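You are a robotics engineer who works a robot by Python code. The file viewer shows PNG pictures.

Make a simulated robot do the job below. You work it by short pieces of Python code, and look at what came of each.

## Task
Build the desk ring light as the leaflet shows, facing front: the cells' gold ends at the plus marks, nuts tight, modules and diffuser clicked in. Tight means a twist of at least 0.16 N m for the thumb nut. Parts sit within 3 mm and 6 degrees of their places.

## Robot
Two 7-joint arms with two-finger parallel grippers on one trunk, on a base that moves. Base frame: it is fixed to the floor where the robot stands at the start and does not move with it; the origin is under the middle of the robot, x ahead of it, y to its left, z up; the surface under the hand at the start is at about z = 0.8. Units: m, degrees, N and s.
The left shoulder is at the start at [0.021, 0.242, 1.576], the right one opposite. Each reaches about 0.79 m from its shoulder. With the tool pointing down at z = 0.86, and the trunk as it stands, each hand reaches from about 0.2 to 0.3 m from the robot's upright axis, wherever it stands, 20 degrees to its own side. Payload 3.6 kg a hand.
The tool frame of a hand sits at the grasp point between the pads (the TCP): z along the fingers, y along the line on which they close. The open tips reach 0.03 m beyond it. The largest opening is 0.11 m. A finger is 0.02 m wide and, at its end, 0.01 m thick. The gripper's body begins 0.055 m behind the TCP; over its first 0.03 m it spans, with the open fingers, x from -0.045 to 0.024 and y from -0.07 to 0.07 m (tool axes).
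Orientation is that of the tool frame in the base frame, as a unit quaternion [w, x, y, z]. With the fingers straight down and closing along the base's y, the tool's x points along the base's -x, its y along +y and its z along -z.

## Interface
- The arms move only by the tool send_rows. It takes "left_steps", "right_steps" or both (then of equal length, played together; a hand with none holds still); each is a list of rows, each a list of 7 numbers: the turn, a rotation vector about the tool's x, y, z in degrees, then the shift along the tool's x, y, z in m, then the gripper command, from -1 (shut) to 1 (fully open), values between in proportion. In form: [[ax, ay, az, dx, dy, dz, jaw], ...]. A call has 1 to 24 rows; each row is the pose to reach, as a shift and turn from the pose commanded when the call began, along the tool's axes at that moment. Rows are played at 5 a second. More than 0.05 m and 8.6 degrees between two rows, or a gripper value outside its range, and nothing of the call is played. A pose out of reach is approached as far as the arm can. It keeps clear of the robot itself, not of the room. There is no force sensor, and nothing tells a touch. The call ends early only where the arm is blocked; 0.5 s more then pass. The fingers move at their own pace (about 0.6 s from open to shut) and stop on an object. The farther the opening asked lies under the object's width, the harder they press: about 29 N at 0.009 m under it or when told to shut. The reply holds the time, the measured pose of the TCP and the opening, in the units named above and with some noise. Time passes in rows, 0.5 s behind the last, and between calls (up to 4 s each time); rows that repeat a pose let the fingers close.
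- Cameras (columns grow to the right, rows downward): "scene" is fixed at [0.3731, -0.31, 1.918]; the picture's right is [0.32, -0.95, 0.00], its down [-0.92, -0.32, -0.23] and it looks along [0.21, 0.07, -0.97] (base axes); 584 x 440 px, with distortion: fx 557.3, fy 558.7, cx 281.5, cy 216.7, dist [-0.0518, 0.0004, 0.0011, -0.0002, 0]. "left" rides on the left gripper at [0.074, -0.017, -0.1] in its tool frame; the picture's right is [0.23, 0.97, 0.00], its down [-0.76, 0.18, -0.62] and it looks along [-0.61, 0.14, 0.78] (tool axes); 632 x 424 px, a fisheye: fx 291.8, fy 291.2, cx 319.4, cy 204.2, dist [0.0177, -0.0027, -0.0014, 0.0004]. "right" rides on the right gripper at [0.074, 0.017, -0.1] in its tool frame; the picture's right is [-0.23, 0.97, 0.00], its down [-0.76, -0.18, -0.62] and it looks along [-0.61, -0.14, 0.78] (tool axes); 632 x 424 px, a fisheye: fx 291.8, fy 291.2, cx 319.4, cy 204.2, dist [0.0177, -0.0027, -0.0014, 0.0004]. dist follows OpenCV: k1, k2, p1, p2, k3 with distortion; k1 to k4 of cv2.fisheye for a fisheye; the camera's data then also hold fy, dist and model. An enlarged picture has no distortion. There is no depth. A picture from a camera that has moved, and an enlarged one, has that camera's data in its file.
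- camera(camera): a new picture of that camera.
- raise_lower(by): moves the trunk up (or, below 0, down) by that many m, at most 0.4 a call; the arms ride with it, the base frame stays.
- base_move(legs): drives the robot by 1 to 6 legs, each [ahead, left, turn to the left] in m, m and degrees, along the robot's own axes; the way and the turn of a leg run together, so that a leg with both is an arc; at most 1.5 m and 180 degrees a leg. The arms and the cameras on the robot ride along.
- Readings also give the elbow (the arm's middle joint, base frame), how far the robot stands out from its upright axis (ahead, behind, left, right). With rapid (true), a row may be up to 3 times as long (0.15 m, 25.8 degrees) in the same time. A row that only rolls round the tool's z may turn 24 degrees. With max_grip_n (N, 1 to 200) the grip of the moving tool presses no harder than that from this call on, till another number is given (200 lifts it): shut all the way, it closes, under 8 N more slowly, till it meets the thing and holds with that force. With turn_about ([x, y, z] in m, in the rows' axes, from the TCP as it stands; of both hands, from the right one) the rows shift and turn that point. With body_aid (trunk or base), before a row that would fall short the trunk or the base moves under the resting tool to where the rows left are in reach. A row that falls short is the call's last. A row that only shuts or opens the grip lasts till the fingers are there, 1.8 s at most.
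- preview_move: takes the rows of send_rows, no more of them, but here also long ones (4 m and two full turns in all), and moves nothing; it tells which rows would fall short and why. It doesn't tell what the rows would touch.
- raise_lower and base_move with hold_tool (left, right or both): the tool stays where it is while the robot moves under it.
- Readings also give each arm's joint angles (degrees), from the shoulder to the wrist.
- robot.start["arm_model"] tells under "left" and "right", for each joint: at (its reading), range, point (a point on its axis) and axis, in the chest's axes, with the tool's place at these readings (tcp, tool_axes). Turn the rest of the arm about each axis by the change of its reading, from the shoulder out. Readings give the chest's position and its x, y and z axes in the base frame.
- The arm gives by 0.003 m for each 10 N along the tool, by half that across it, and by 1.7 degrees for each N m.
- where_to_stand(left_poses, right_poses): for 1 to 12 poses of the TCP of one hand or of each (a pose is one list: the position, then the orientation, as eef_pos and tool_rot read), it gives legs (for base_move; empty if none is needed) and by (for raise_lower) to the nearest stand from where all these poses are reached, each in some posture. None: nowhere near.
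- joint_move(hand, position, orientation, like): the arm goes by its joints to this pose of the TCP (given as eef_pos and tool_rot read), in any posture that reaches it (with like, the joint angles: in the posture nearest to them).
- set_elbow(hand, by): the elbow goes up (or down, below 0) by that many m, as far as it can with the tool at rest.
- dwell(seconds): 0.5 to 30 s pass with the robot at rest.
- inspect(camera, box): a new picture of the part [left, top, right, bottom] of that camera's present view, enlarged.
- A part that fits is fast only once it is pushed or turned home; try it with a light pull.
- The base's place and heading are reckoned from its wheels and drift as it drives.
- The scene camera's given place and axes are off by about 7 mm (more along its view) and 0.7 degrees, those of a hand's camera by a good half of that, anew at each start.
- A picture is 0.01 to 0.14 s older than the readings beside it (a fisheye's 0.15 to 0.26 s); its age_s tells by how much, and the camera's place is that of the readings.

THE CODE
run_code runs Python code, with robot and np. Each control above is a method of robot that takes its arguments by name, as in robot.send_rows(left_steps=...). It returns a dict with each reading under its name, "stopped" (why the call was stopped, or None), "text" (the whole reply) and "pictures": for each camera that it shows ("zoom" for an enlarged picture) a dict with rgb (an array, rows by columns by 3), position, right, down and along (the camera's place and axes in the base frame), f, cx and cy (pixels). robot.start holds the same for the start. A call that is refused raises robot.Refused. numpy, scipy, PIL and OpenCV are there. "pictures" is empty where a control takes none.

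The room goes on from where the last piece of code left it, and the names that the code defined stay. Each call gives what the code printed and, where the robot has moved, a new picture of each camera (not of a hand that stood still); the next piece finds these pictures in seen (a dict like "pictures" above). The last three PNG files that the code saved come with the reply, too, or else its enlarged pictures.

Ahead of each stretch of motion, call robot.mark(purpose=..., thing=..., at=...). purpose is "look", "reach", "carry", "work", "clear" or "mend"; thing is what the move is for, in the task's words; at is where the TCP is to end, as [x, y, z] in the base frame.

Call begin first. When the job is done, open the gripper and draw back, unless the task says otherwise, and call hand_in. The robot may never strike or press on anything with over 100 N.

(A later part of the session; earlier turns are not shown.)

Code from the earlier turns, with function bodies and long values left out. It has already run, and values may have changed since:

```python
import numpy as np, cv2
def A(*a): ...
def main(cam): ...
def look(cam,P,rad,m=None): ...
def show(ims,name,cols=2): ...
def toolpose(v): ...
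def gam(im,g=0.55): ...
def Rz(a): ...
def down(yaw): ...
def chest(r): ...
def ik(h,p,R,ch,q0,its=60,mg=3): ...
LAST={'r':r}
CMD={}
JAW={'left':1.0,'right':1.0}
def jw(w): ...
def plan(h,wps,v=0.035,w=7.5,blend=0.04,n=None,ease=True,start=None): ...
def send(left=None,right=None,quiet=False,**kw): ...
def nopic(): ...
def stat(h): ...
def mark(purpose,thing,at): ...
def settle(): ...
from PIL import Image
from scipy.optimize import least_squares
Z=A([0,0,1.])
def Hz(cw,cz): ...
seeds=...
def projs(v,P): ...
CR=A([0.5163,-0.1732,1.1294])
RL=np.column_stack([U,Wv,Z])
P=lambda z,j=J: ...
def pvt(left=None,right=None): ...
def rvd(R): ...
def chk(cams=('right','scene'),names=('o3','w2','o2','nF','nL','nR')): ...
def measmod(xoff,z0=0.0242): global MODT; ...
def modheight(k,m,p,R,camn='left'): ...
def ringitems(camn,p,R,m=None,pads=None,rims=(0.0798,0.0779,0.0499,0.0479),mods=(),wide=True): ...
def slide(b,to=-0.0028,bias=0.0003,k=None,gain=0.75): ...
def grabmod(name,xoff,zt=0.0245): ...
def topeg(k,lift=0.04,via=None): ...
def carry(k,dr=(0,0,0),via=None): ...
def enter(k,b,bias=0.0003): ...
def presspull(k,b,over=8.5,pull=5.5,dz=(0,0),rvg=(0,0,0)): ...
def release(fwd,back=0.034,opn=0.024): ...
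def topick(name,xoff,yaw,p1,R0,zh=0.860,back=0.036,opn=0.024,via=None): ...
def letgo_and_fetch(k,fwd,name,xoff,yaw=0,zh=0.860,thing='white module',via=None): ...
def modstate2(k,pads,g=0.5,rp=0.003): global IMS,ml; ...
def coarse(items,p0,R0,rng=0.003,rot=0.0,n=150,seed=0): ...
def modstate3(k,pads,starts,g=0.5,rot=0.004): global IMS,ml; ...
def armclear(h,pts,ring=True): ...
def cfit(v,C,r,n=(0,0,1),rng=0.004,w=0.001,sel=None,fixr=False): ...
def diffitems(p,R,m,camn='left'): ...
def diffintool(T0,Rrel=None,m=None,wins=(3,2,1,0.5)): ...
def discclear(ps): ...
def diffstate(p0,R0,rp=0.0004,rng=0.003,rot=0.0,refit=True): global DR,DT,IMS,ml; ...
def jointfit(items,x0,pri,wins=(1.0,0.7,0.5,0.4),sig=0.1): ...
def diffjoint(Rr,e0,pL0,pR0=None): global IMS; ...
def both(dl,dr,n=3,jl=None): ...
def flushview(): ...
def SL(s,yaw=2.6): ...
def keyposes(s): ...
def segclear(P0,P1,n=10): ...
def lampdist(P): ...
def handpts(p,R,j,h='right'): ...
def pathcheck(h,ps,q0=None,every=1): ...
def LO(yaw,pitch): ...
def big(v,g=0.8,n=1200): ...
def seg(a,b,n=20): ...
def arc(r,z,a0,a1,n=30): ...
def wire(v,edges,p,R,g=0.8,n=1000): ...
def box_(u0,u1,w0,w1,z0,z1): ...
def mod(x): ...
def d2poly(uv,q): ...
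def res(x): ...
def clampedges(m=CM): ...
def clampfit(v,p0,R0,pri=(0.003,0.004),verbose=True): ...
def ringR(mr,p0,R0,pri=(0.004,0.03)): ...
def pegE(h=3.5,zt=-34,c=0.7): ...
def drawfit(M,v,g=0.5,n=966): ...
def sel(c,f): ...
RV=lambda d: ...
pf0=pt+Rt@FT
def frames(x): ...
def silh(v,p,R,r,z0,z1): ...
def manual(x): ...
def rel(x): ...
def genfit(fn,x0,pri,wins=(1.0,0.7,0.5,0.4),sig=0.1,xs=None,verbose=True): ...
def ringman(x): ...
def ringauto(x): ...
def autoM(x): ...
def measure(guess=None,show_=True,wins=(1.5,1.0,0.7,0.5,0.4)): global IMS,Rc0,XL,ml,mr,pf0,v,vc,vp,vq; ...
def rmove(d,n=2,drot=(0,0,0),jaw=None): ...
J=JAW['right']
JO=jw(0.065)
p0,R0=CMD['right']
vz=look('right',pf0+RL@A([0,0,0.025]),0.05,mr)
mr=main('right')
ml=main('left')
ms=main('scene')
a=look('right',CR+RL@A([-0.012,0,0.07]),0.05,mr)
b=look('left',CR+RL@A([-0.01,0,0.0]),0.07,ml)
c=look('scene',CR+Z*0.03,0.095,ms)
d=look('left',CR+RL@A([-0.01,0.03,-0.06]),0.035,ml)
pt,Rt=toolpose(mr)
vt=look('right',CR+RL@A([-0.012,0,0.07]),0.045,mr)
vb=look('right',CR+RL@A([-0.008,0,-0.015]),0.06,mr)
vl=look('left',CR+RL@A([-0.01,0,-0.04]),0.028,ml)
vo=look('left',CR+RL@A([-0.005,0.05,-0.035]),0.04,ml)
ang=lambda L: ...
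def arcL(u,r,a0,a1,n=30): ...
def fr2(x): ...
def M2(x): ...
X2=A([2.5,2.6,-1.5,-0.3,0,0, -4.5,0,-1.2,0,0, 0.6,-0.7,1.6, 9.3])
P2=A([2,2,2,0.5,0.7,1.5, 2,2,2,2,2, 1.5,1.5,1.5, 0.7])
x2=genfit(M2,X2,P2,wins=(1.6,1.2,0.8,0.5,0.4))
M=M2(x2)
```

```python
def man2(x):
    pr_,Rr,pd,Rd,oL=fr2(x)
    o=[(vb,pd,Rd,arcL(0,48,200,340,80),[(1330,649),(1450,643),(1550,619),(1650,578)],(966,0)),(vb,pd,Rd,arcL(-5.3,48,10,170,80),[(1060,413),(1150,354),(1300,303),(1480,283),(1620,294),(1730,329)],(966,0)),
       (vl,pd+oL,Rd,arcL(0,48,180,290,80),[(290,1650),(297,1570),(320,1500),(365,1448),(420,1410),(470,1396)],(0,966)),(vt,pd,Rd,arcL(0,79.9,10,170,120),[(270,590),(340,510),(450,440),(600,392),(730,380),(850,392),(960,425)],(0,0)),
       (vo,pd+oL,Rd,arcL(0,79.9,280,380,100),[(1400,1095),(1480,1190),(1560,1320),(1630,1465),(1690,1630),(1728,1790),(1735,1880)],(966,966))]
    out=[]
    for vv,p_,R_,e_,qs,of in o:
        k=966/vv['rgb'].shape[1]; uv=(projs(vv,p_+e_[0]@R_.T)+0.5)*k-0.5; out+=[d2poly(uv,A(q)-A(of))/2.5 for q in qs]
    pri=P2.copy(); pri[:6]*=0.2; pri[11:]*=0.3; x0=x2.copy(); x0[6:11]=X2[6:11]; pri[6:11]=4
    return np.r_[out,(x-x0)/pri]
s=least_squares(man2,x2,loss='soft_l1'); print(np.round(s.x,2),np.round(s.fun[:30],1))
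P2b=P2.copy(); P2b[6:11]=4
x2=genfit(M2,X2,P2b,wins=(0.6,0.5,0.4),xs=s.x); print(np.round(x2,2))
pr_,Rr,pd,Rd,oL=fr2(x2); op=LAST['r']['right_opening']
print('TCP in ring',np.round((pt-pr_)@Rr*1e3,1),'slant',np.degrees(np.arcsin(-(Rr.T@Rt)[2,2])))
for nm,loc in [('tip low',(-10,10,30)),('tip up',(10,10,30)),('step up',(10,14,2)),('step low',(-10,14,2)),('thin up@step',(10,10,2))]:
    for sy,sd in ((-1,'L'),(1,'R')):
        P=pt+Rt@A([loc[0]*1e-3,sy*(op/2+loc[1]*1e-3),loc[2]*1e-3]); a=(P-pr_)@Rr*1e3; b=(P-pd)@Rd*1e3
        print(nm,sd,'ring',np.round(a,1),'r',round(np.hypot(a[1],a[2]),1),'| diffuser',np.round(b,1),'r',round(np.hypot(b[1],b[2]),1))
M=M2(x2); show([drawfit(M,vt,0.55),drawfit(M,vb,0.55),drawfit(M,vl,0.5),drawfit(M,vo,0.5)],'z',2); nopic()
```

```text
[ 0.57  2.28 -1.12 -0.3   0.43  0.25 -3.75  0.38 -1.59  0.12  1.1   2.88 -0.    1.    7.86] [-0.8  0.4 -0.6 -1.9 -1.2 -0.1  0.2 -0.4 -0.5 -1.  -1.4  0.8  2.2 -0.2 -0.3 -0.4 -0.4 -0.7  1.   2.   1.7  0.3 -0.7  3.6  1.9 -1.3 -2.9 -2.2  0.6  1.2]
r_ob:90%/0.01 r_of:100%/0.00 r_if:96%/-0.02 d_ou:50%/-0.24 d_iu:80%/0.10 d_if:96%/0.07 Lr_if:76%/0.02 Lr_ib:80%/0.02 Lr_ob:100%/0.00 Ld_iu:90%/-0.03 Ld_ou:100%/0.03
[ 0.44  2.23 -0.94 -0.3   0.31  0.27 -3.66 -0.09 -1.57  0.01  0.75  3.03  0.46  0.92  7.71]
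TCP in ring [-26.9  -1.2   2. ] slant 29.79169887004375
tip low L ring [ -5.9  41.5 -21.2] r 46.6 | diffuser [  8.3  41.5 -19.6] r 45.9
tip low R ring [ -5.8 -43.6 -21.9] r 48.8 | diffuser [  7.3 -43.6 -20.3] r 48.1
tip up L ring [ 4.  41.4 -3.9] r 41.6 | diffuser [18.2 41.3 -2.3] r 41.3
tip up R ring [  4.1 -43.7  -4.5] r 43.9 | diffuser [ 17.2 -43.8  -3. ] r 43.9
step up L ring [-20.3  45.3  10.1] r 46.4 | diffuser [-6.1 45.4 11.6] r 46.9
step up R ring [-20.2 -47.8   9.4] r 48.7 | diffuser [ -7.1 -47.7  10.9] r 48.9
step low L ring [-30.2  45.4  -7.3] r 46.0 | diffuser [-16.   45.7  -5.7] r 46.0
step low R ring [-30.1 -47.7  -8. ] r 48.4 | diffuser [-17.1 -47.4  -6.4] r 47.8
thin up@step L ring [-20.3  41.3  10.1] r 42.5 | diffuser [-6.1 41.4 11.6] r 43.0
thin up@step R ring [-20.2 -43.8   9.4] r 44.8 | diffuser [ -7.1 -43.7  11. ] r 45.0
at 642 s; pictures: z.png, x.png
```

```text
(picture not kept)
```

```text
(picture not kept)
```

```python
ch0=chest(LAST['r']); qR=LAST['r']['right_joint angles']; qL=LAST['r']['left_joint angles']
RP=Rz(-90)@Hz(0,-1); print(np.round(RP,2))
PP=CR+RL@A([0.0003,0.087,0.0])   # in the left arm's own reckoning the ring stands at u=+3.3
p0,R0=CMD['left']; JP=jw(0.052)
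psP=plan('left',[(CR+RL@A([-0.03,0.165,-0.008]),LO(-55,6),JP),(CR+RL@A([0.0,0.15,0]),RP,JP),(CR+RL@A([0.0003,0.122,0]),RP,JP)],blend=0.015)
print(len(psP)); qP=pathcheck('left',psP+[(PP,RP,JP)]); print(pvt(left=psP+[(PP,RP,JP)]))
R0r=SL(0); J=jw(0.06)
for u_ in (-0.041,-0.058):
    q,err,pts=ik('right',CR+RL@A([u_,0,0]),R0r,ch0,list(qR),its=120,mg=3); print('right level',u_,np.round(q),round(err*1e3,2),np.round(pts[3],2))
print(pvt(right=[(CR+RL@A([-0.036,0,0.002]),SL(15),J),(CR+RL@A([-0.041,0,0]),R0r,J),(CR+RL@A([-0.06,0,0]),R0r,J),(CR+RL@A([-0.022,0,0.012]),R0r,J),(CR+RL@A([-0.075,0,0]),R0r,J)]))
for yaw in (2.6,182.6):
    for sd in [qP]+seeds[:5]+[[105,-2,-92,54,138,-115,-89],[105,-2,-92,54,138,-115,89]]:
        q,err,pts=ik('left',CR+RL@A([0.026,0,0.031]),down(yaw),ch0,list(sd),its=150,mg=3)
        if err<1e-3: print('backstop',yaw,np.round(q).astype(int).tolist(),np.round(pts[3],2))
```

```text
[[ 0.    1.    0.05]
 [ 0.    0.05 -1.  ]
 [-1.    0.    0.  ]]
12
0 [ 0.47  -0.012  1.116] fing 38 body 105 wrist 169 fore 253 [71, 66, -92, 138, 0, -61, 108] [0.2  0.32 1.21] 0.0
1 [ 0.472 -0.011  1.117] fing 38 body 112 wrist 172 fore 257 [72, 69, -93, 136, -7, -47, 107] [0.18 0.33 1.22] 0.0
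2 [ 0.474 -0.011  1.119] fing 40 body 119 wrist 175 fore 261 [72, 71, -92, 132, -17, -33, 108] [0.17 0.34 1.22] 0.1
3 [ 0.477 -0.011  1.12 ] fing 42 body 125 wrist 177 fore 265 [68, 72, -87, 128, -31, -19, 113] [0.17 0.34 1.22] 0.0
4 [ 0.481 -0.011  1.121] fing 44 body 128 wrist 179 fore 267 [51, 70, -67, 123, -52, -2, 123] [0.16 0.34 1.19] 0.0
5 [ 0.485 -0.012  1.122] fing 45 body 129 wrist 178 fore 267 [33, 63, -41, 117, -58, 18, 113] [0.15 0.32 1.14] 0.2
6 [ 0.49  -0.014  1.124] fing 44 body 129 wrist 177 fore 266 [32, 58, -36, 110, -56, 33, 102] [0.16 0.31 1.12] 0.0
7 [ 0.496 -0.017  1.126] fing 43 body 129 wrist 175 fore 264 [35, 54, -36, 103, -55, 46, 93] [0.18 0.29 1.11] 0.1
8 [ 0.502 -0.019  1.127] fing 42 body 128 wrist 173 fore 263 [40, 50, -37, 96, -55, 59, 86] [0.2  0.28 1.11] 0.0
9 [ 0.509 -0.022  1.129] fing 42 body 126 wrist 171 fore 261 [45, 47, -40, 88, -56, 71, 79] [0.22 0.26 1.11] 0.0
10 [ 0.512 -0.04   1.129] fing 26 body 108 wrist 153 fore 243 [47, 43, -41, 85, -58, 73, 78] [0.23 0.25 1.11] 0.0
11 [ 0.513 -0.051  1.129] fing 16 body 97 wrist 142 fore 232 [47, 42, -42, 86, -58, 72, 79] [0.24 0.25 1.11] 0.2
12 [ 0.514 -0.086  1.129] fing 10 body 62 wrist 107 fore 197 [48, 39, -44, 87, -60, 67, 82] [0.25 0.23 1.1 ] 0.0
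every row is in reach
right level -0.041 [  72.   12.  -98.  115.   21. -128.  -43.] 0.01 [ 0.34 -0.47  1.15]
right level -0.058 [  71.   11.  -98.  118.   22. -133.  -41.] 0.01 [ 0.33 -0.47  1.14]
every row is in reach
backstop 2.6 [109, 5, -100, 62, 141, -109, 93] [0.36 0.05 1.34]
backstop 2.6 [91, 3, -66, 62, 129, -140, 113] [0.37 0.04 1.26]
backstop 2.6 [93, 4, -69, 62, 130, -137, 111] [0.37 0.04 1.27]
backstop 2.6 [104, 6, -91, 62, -120, 116, -159] [0.36 0.05 1.32]
backstop 2.6 [123, -1, -127, 62, 160, -90, 76] [0.34 0.02 1.4 ]
backstop 2.6 [106, 6, -94, 62, 138, -113, 96] [0.36 0.05 1.33]
backstop 182.6 [106, 6, -95, 62, -115, 113, 22] [0.36 0.05 1.33]
backstop 182.6 [91, 3, -66, 62, 129, -141, -67] [0.37 0.04 1.26]
backstop 182.6 [98, 5, -79, 62, 132, -126, -75] [0.37 0.05 1.3 ]
backstop 182.6 [104, 6, -90, 62, -122, 117, 20] [0.36 0.05 1.32]
backstop 182.6 [106, 6, -95, 62, 139, -113, -84] [0.36 0.05 1.33]
backstop 182.6 [106, 6, -94, 62, 138, -114, -83] [0.36 0.05 1.33]
backstop 182.6 [87, 1, -57, 62, 129, -152, -60] [0.36 0.03 1.24]
at 642 s; pictures: scene
```

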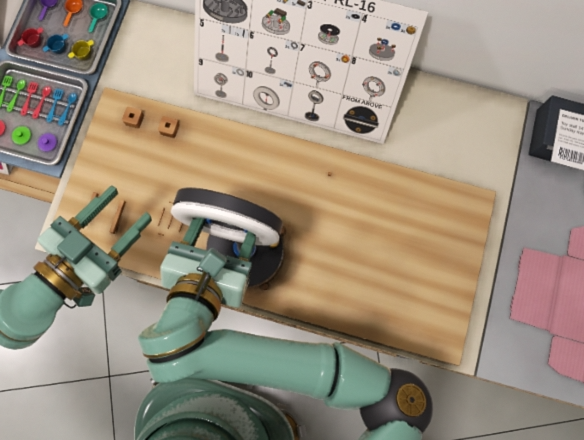

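```python
p0,R0=CMD['left']; JP=jw(0.056)
psP=plan('left',[(CR+RL@A([-0.03,0.178,-0.008]),LO(-55,6),JP),(CR+RL@A([0.0,0.16,0]),RP,JP),(CR+RL@A([0.0,0.126,0]),RP,JP)],blend=0.015,w=6.5)
mark('mend','diffuser',PP.tolist())
send(psP); settle(); stat('left'); stat('right')
ml=main('left'); mr=main('right')
a=look('left',CR+RL@A([-0.003,0.065,0]),0.06,ml); b=look('right',CR+RL@A([-0.012,0.03,0.0]),0.09,mr)
show([big(a,0.6,966),big(b,0.6,966)],'z',2); nopic()
```

```text
left t 645.7 at [ 0.511  -0.0488  1.1302] err [-1.2 -1.5  0.8] [-0.34  0.17  0.18] open 0.0563 q [45.5, 41.7, -39.4, 85.9, -60.1, 72.6, 79.3] elb [0.2305, 0.2452, 1.102]
left t 646.2 at [ 0.511  -0.0486  1.1302] err [-1.2 -1.3  0.8] [-0.33  0.18  0.25] open 0.0563 q [45.4, 41.7, -39.4, 85.9, -60.1, 72.6, 79.4] elb [0.2305, 0.2452, 1.102]
right t 646.2 at [ 0.4914 -0.1736  1.1307] err [ 0.3 -2.4 -0.3] [0.37 0.45 0.  ] open 0.0651 q [73.8, 11.0, -79.6, 113.9, 57.0, -127.0, -53.9] elb [0.3427, -0.4671, 1.1676]
at 646 s; pictures: scene, left, z.png, x.png
```

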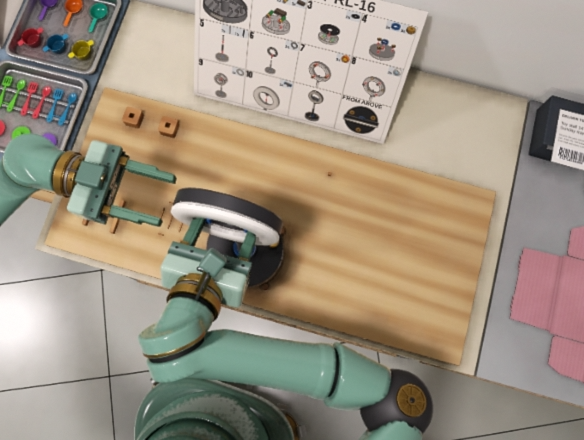

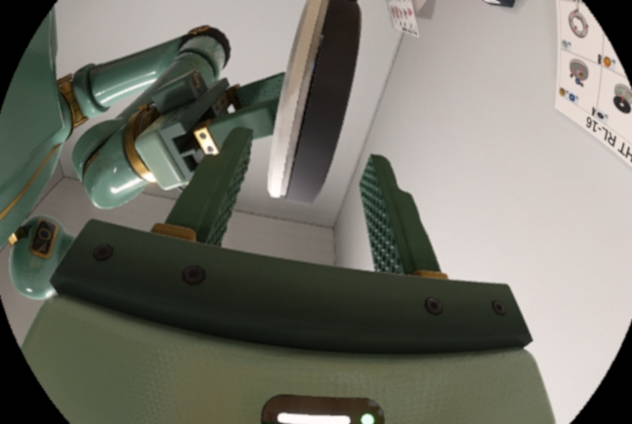

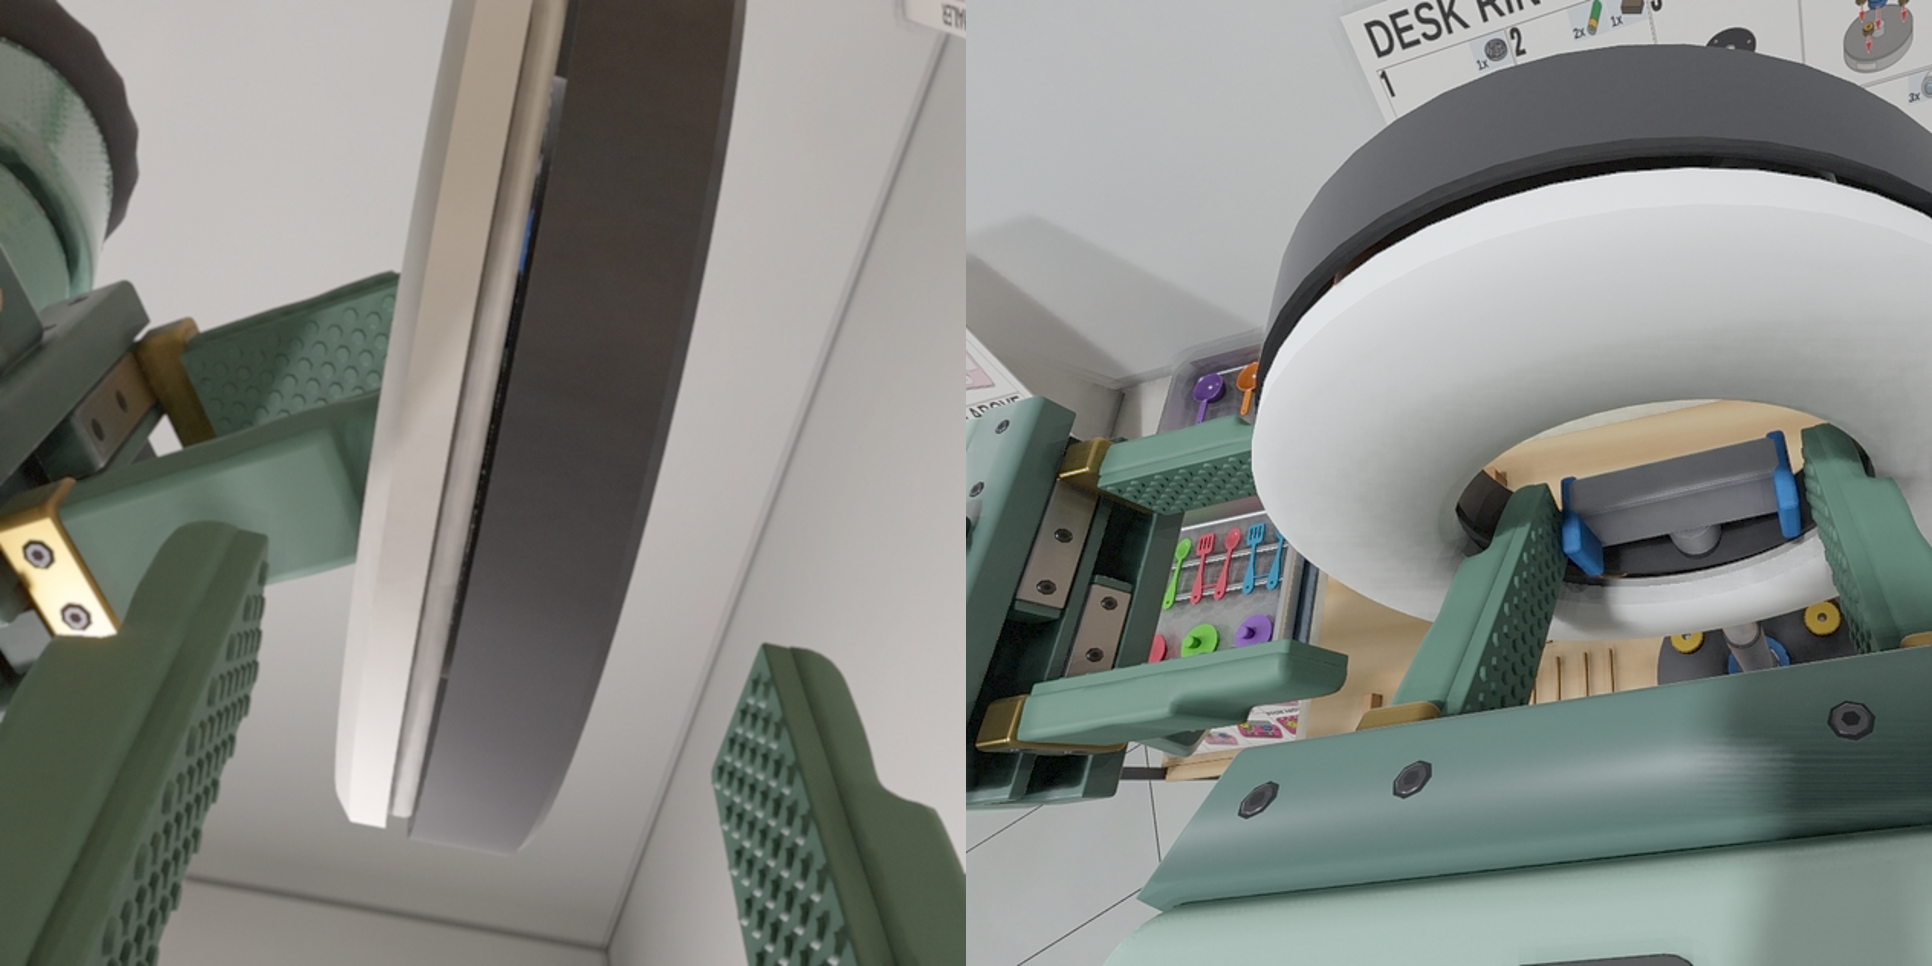

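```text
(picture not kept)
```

```python
ptl,Rtl=toolpose(ml)
ve=look('left',CR+RL@A([-0.003,0.07,0]),0.055,ml); vt=look('right',CR+RL@A([-0.012,0,0.07]),0.045,mr); vb=look('right',CR+RL@A([-0.008,0,-0.015]),0.06,mr)
def M3(x):
    pr_,Rr,pd,Rd,oL=fr2(x); M=[]
    def add(nm,vv,p_,R_,e_): M.append((nm,vv,p_+e_[0]@R_.T,e_[1]@R_.T))
    add('r_ob',vt,pr_,Rr,arcL(x[14],79.9,55,125)); add('r_of',vt,pr_,Rr,arcL(-10,79.9,60,120)); add('r_if',vb,pr_,Rr,arcL(-10,48,235,295))
    add('d_ou',vt,pd,Rd,arcL(0,79.9,55,125)); add('d_iu',vb,pd,Rd,arcL(0,48,240,295)); add('d_if',vb,pd,Rd,arcL(-5.3,48,50,130))
    add('Lr_of',ve,pr_+oL,Rr,arcL(-10,79.9,-40,45)); add('Lr_ob',ve,pr_+oL,Rr,arcL(x[14],79.9,-40,40)); add('Ld_ou',ve,pd+oL,Rd,arcL(0,79.9,-40,45))
    return M
xs=x2.copy(); best_=None
for du in (-1,1,3):
    xs[11:14]=[du,0,1]; x=genfit(M3,xs,A([0.5]*3+[0.3]*3+[1]*3+[0.5]*2+[2,1,1,0.3]),wins=(1.0,0.6,0.4)); print(np.round(x,2))
    show([drawfit(M3(x),ve,0.6)],'z',1) if False else None
    IMS=(IMS if du!=-1 else [])+[drawfit(M3(x),ve,0.6,900)]
    pr_,Rr,pd,Rd,oL=fr2(x); print('left TCP in ring',np.round((ptl-pr_-oL)@Rr*1e3,1))
show(IMS,'z',2); nopic()
```

```text
r_ob:93%/-0.02 r_of:100%/0.01 r_if:96%/0.01 d_ou:83%/-0.11 d_iu:100%/0.03 d_if:93%/0.05 Lr_of:83%/0.00 Ld_ou:36%/0.01
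[ 0.81  2.47 -1.43 -0.29  0.62  0.43 -4.21 -0.07 -0.74 -0.52  1.25 -2.25  0.14  1.09  8.15]
left TCP in ring [  1.1 122.2   1.8]
r_ob:93%/-0.01 r_of:100%/0.00 r_if:96%/0.01 d_ou:83%/-0.11 d_iu:100%/0.02 d_if:90%/0.06 Lr_of:100%/-0.00
[ 0.8   2.44 -1.41 -0.29  0.61  0.4  -4.16 -0.13 -0.81 -0.49  1.23  1.68  0.54  1.82  8.13]
left TCP in ring [ -2.9 121.8   1. ]
r_ob:93%/0.00 r_of:100%/-0.01 r_if:96%/-0.02 d_ou:100%/-0.00 d_iu:100%/0.01 d_if:0%/0.42 Lr_of:90%/-0.02 Lr_ob:66%/-0.00 Ld_ou:100%/0.00
[ 0.69  2.3  -1.27 -0.3   0.5   0.28 -3.33  0.41 -1.67  0.21  1.41  2.78  2.24  0.42  8.03]
left TCP in ring [ -4.1 120.3   2.3]
at 646 s; pictures: z.png, x.png
```

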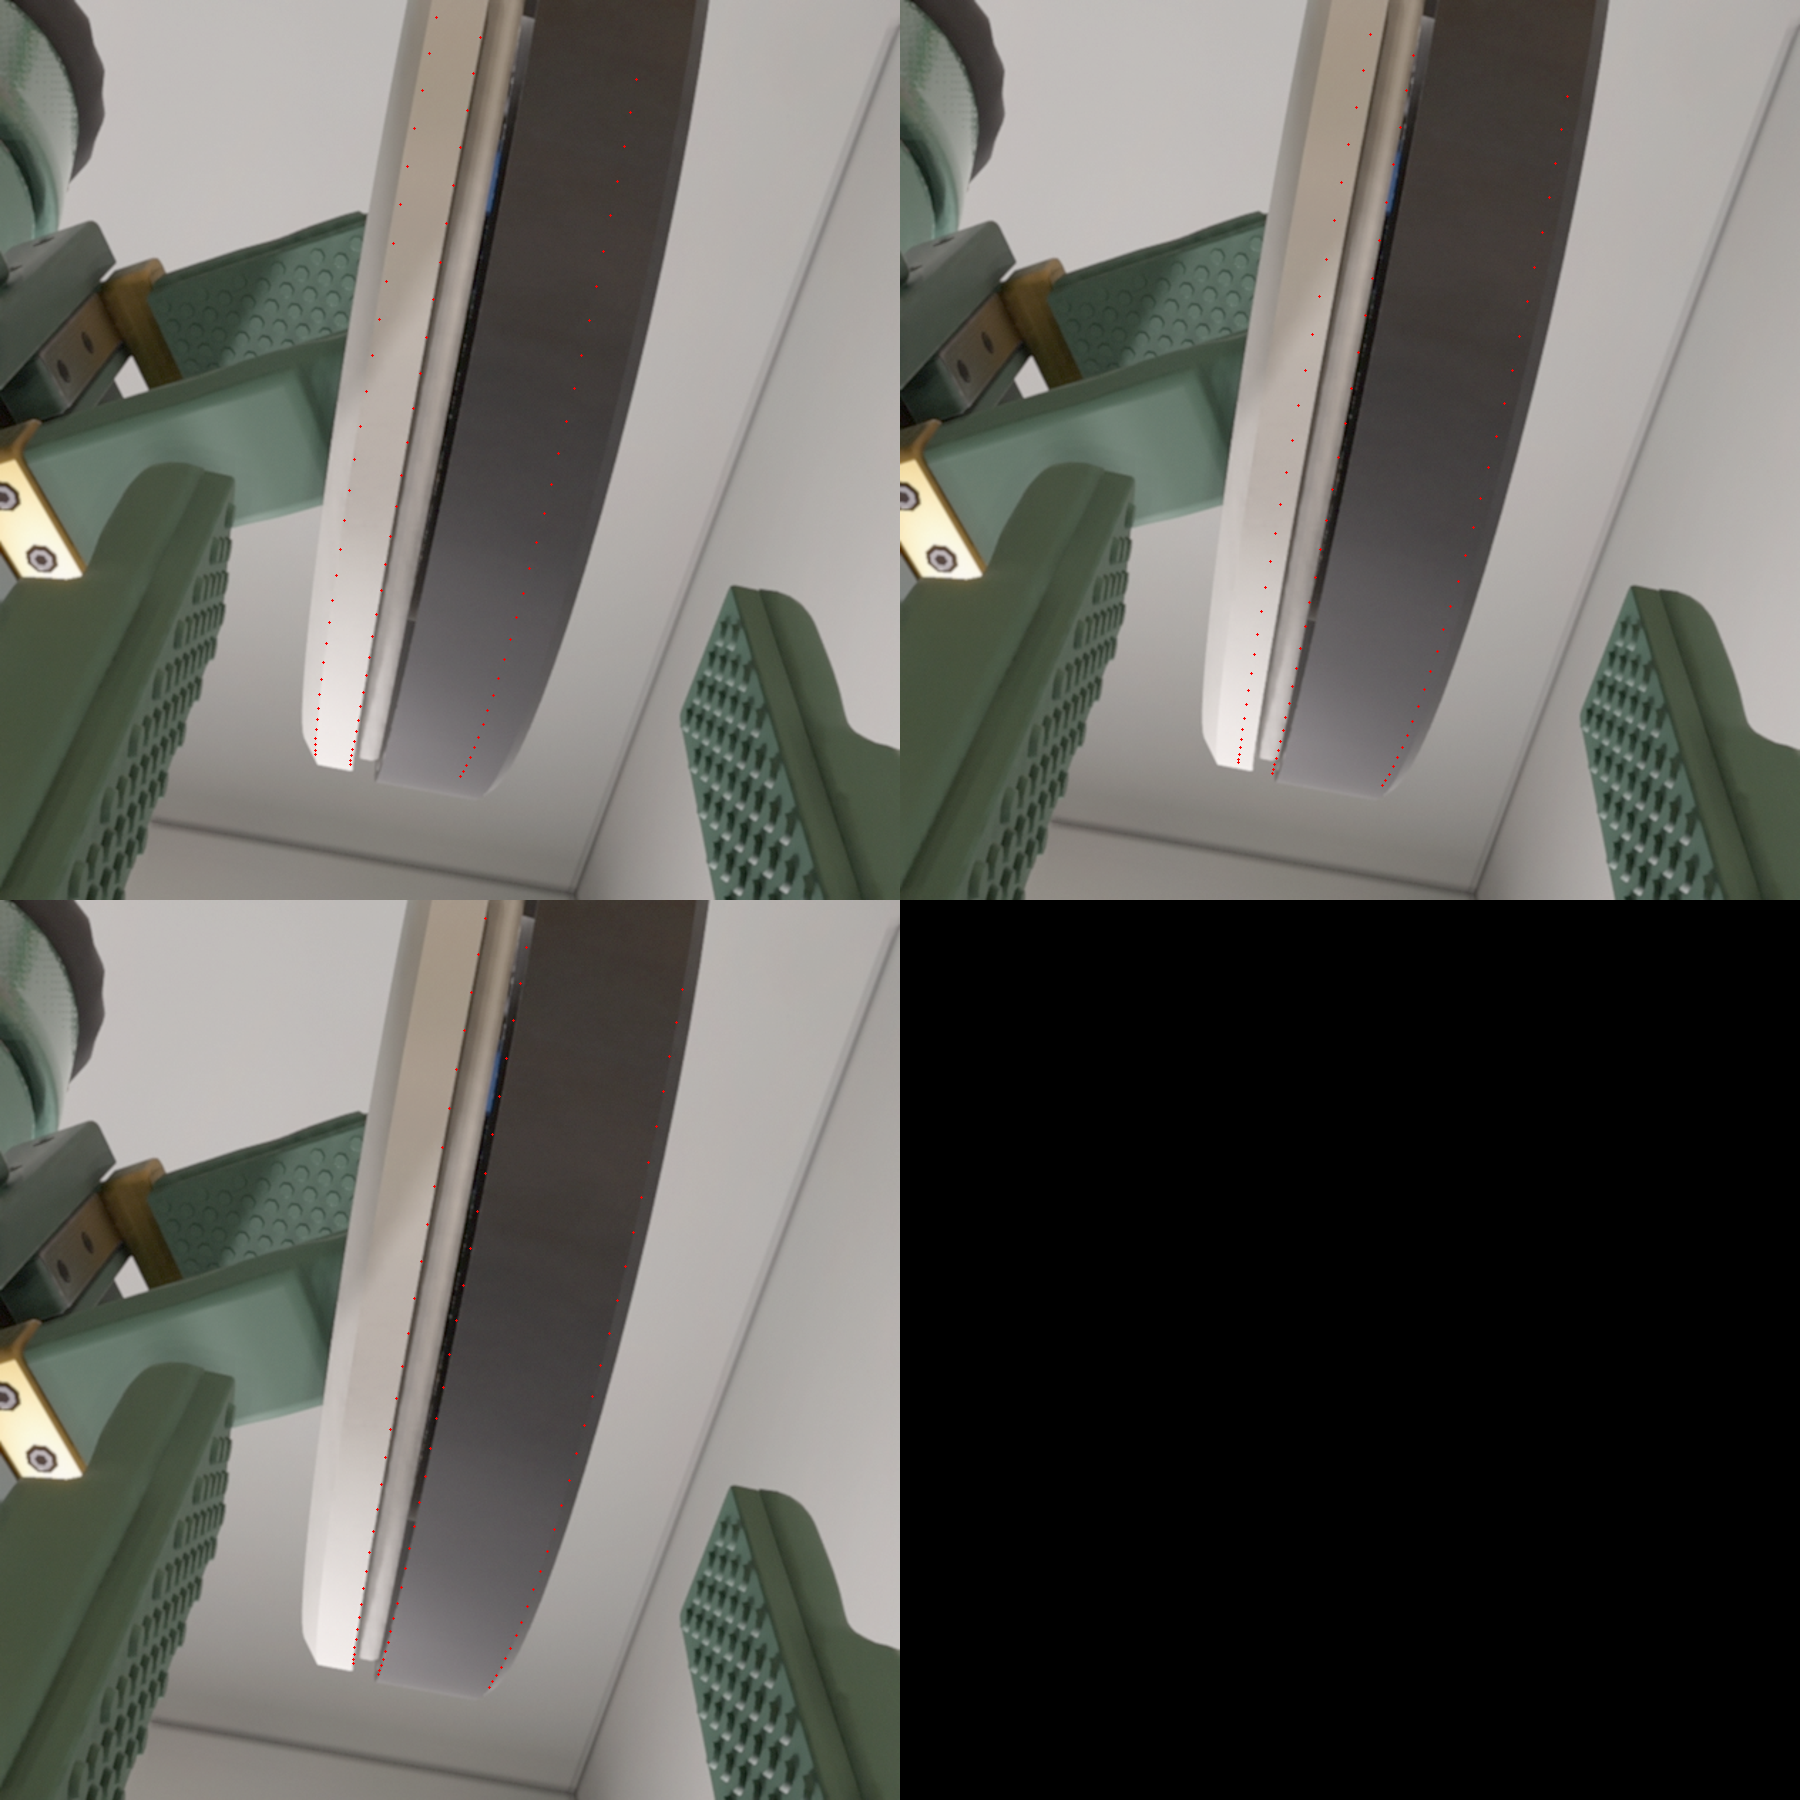

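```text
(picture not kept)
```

```python
x3=x.copy()
p0,R0=CMD['left']; JP=jw(0.044)
send(plan('left',[(p0+RL@A([-0.0012,-0.033,-0.002]),R0,JP)],n=4),quiet=True)
p0,R0=CMD['left']
send([(p0,R0,-1)],quiet=True,max_grip_n=7); settle(); settle(); stat('left'); stat('right')
ml=main('left'); mr=main('right')
a=look('left',CR+RL@A([-0.003,0.065,0]),0.06,ml); b=look('right',CR+RL@A([-0.012,0.02,0.0]),0.09,mr)
show([big(a,0.6,966),big(b,0.6,966)],'z',2); nopic()
```

```text
left t 654.4 at [ 0.5123 -0.0814  1.1273] err [-0.2 -1.1 -0.1] [-0.11 -0.08  0.33] open 0.0287 q [46.3, 38.5, -41.3, 87.0, -61.5, 68.1, 82.2] elb [0.2434, 0.2309, 1.0953]
right t 654.4 at [ 0.4915 -0.1735  1.1307] err [ 0.4 -2.3 -0.3] [0.37 0.45 0.01] open 0.0651 q [73.8, 11.0, -79.6, 113.9, 57.0, -127.0, -53.9] elb [0.3427, -0.4671, 1.1676]
at 655 s; pictures: scene, left, z.png, x.png
```

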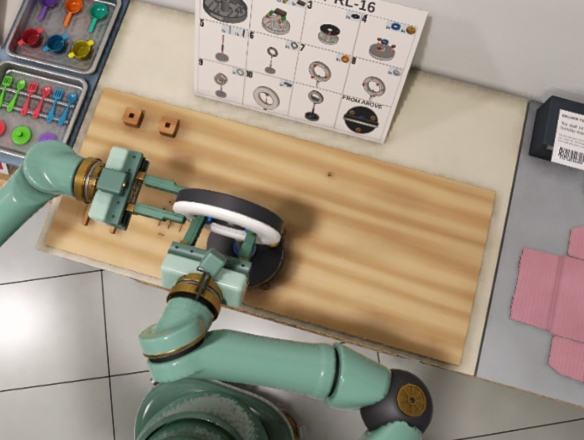

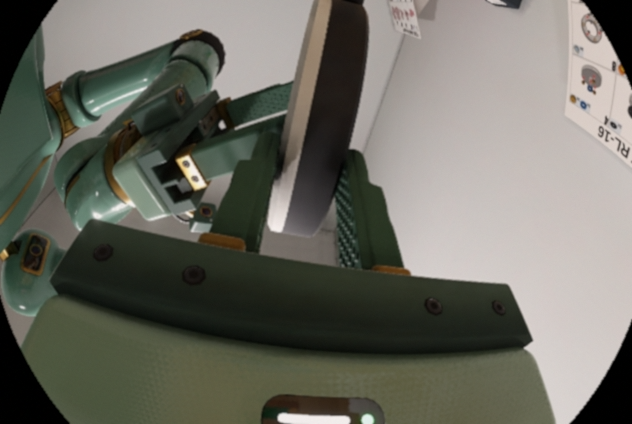

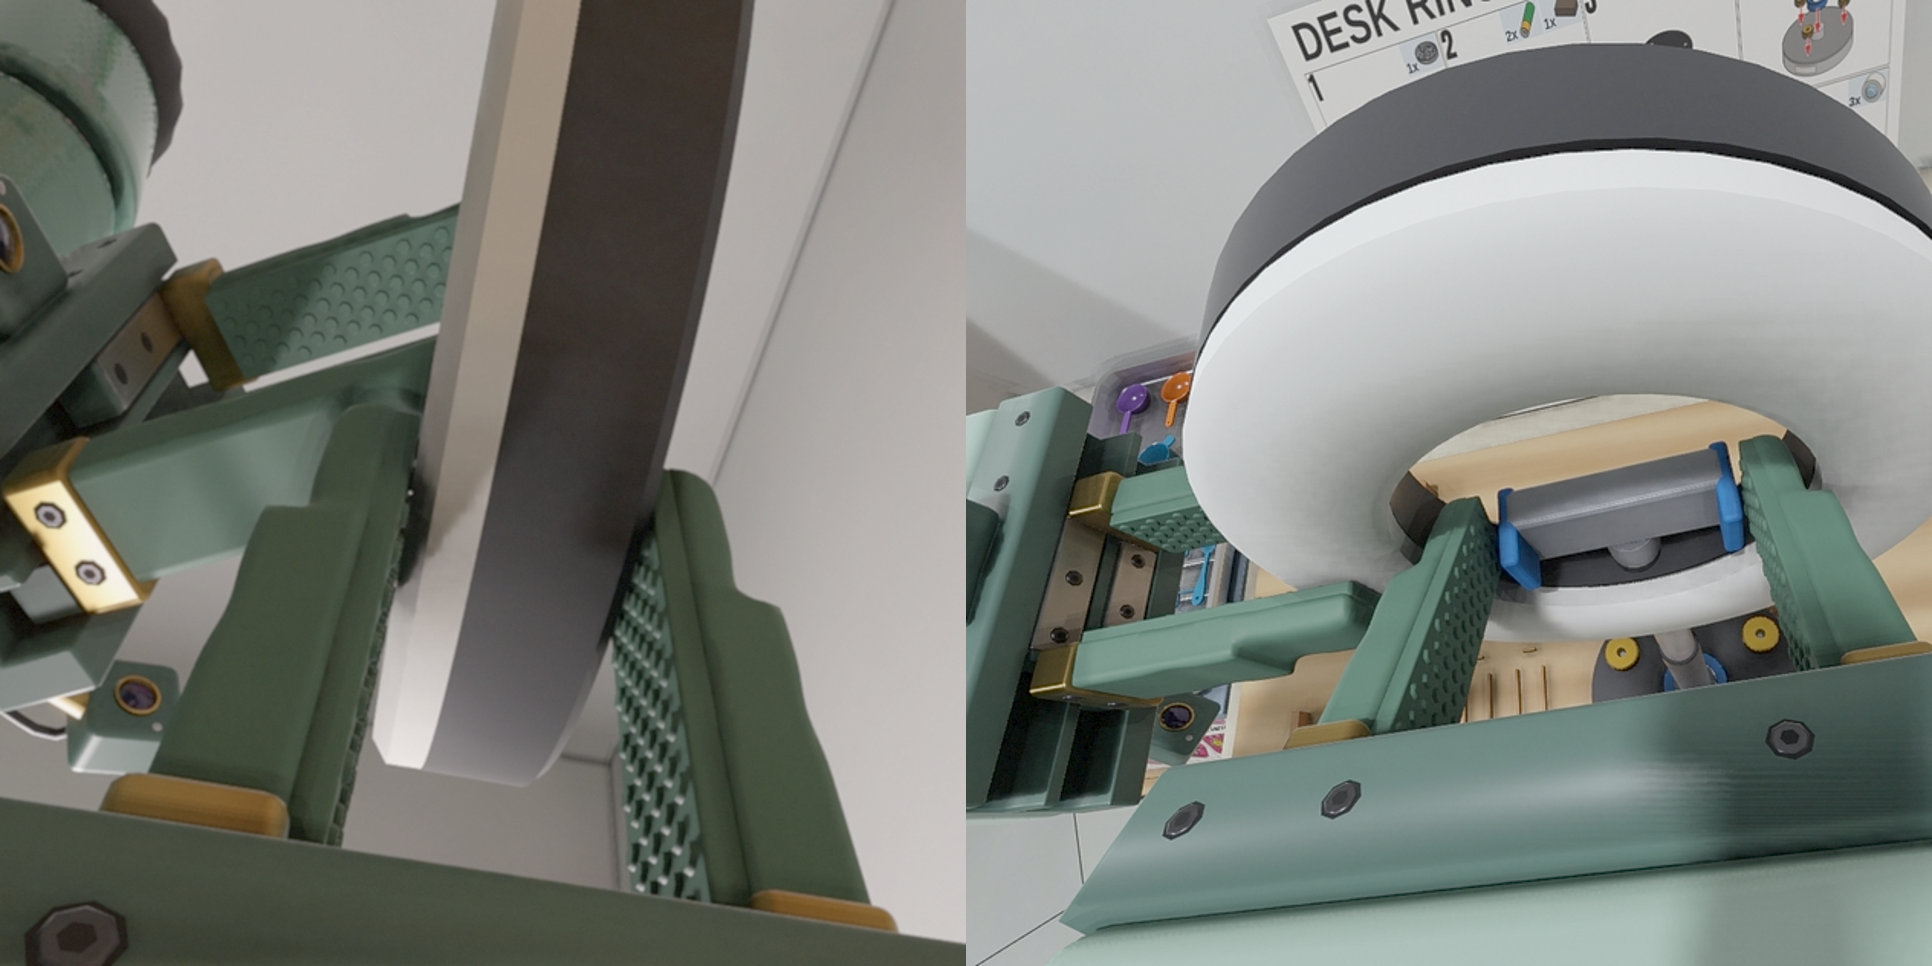

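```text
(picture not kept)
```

```python
ptl,Rtl=toolpose(ml); pt,Rt=toolpose(mr); ms=main('scene')
ve=look('left',CR+RL@A([-0.003,0.07,0]),0.055,ml); vt=look('right',CR+RL@A([-0.012,0,0.07]),0.045,mr); vb=look('right',CR+RL@A([-0.008,0,-0.015]),0.06,mr)
z1=look('right',CR+RL@A([-0.008,0.002,0.079]),0.012,mr); z2=look('right',CR+RL@A([-0.008,0,-0.048]),0.018,mr); z3=look('right',CR+RL@A([-0.008,-0.055,0.058]),0.014,mr); z4=look('left',CR+RL@A([-0.006,0.05,0.062]),0.018,ml); z5=look('left',CR+RL@A([-0.006,0.075,-0.026]),0.016,ml)
z6=look('scene',CR+Z*0.05,0.09,ms)
show([big(z,g,640) for z,g in ((z1,0.5),(z2,0.5),(z3,0.5),(z4,0.6),(z5,0.5),(z6,0.6))],'z',3); nopic()
```

```text
at 658 s; pictures: z.png, x.png
```

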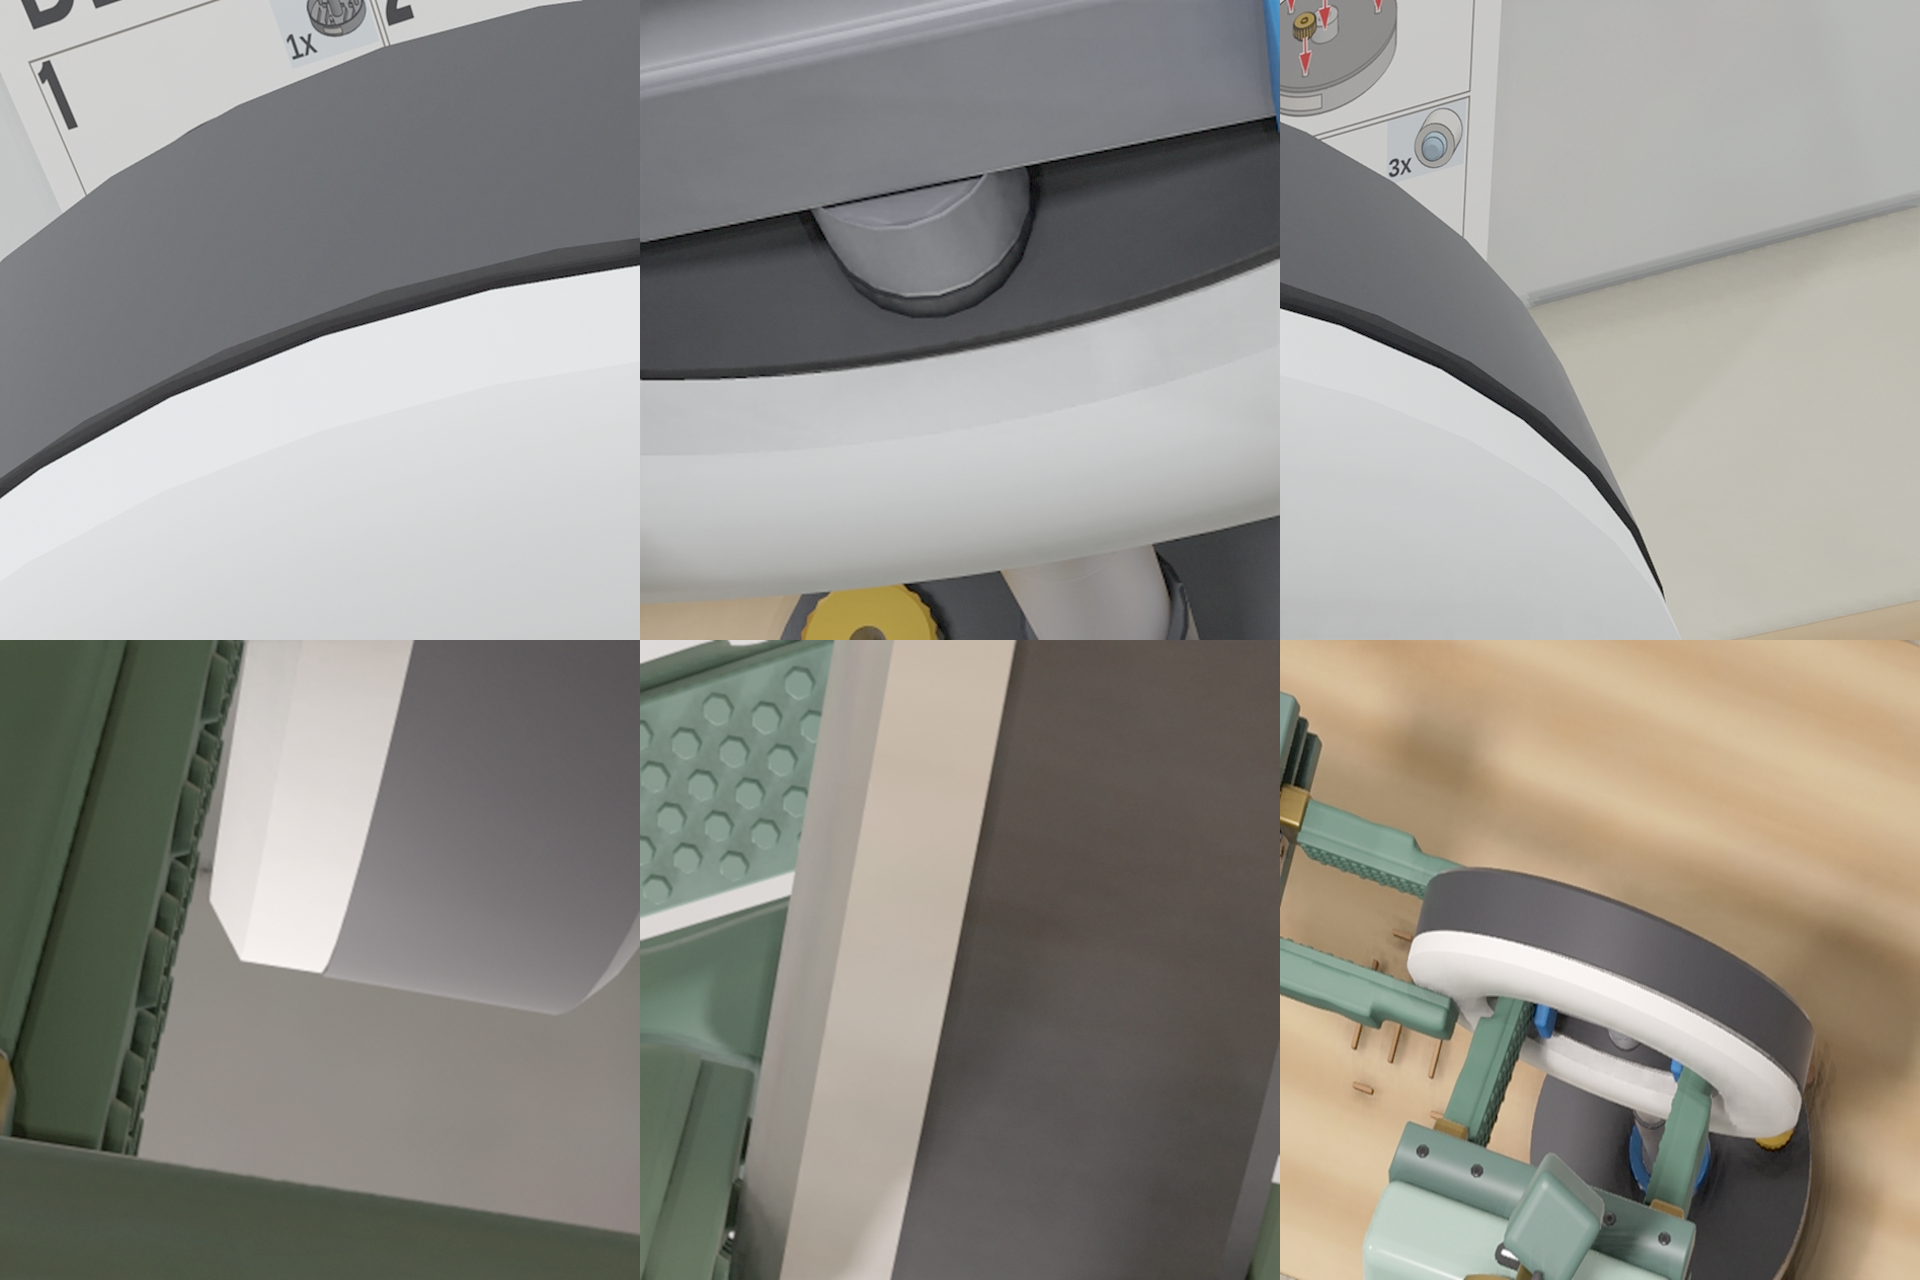

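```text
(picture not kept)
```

```python
def seamshots():
    global mr,ml,ms
    mr=main('right'); ml=main('left'); ms=main('scene')
    z1=look('right',CR+RL@A([-0.008,0.002,0.079]),0.012,mr); z2=look('right',CR+RL@A([-0.008,0,-0.048]),0.018,mr); z3=look('right',CR+RL@A([-0.008,-0.055,0.058]),0.014,mr); z4=look('left',CR+RL@A([-0.006,0.05,0.062]),0.018,ml); z5=look('right',CR+RL@A([-0.008,0.055,0.058]),0.014,mr)
    z6=look('scene',CR+Z*0.05,0.09,ms)
    return [big(z,g,640) for z,g in ((z1,0.5),(z2,0.5),(z3,0.5),(z4,0.6),(z5,0.5),(z6,0.6))]
p0,R0=CMD['left']
send([(p0,R0,-1),(p0,R0,-1)],quiet=True,max_grip_n=200); settle(); stat('left'); stat('right')
show(seamshots(),'z',3); nopic()
```

```text
left t 661.5 at [ 0.5124 -0.0815  1.1275] err [-0.1 -1.1  0.1] [-0.07 -0.04  0.33] open 0.0284 q [46.3, 38.5, -41.3, 87.0, -61.5, 68.1, 82.3] elb [0.2395, 0.2299, 1.0955]
right t 661.5 at [ 0.4915 -0.1736  1.1307] err [ 0.4 -2.4 -0.3] [0.37 0.45 0.01] open 0.0651 q [73.8, 11.0, -79.6, 113.9, 57.0, -127.0, -53.9] elb [0.3427, -0.4671, 1.1676]
at 663 s; pictures: scene, left, z.png, x.png
```

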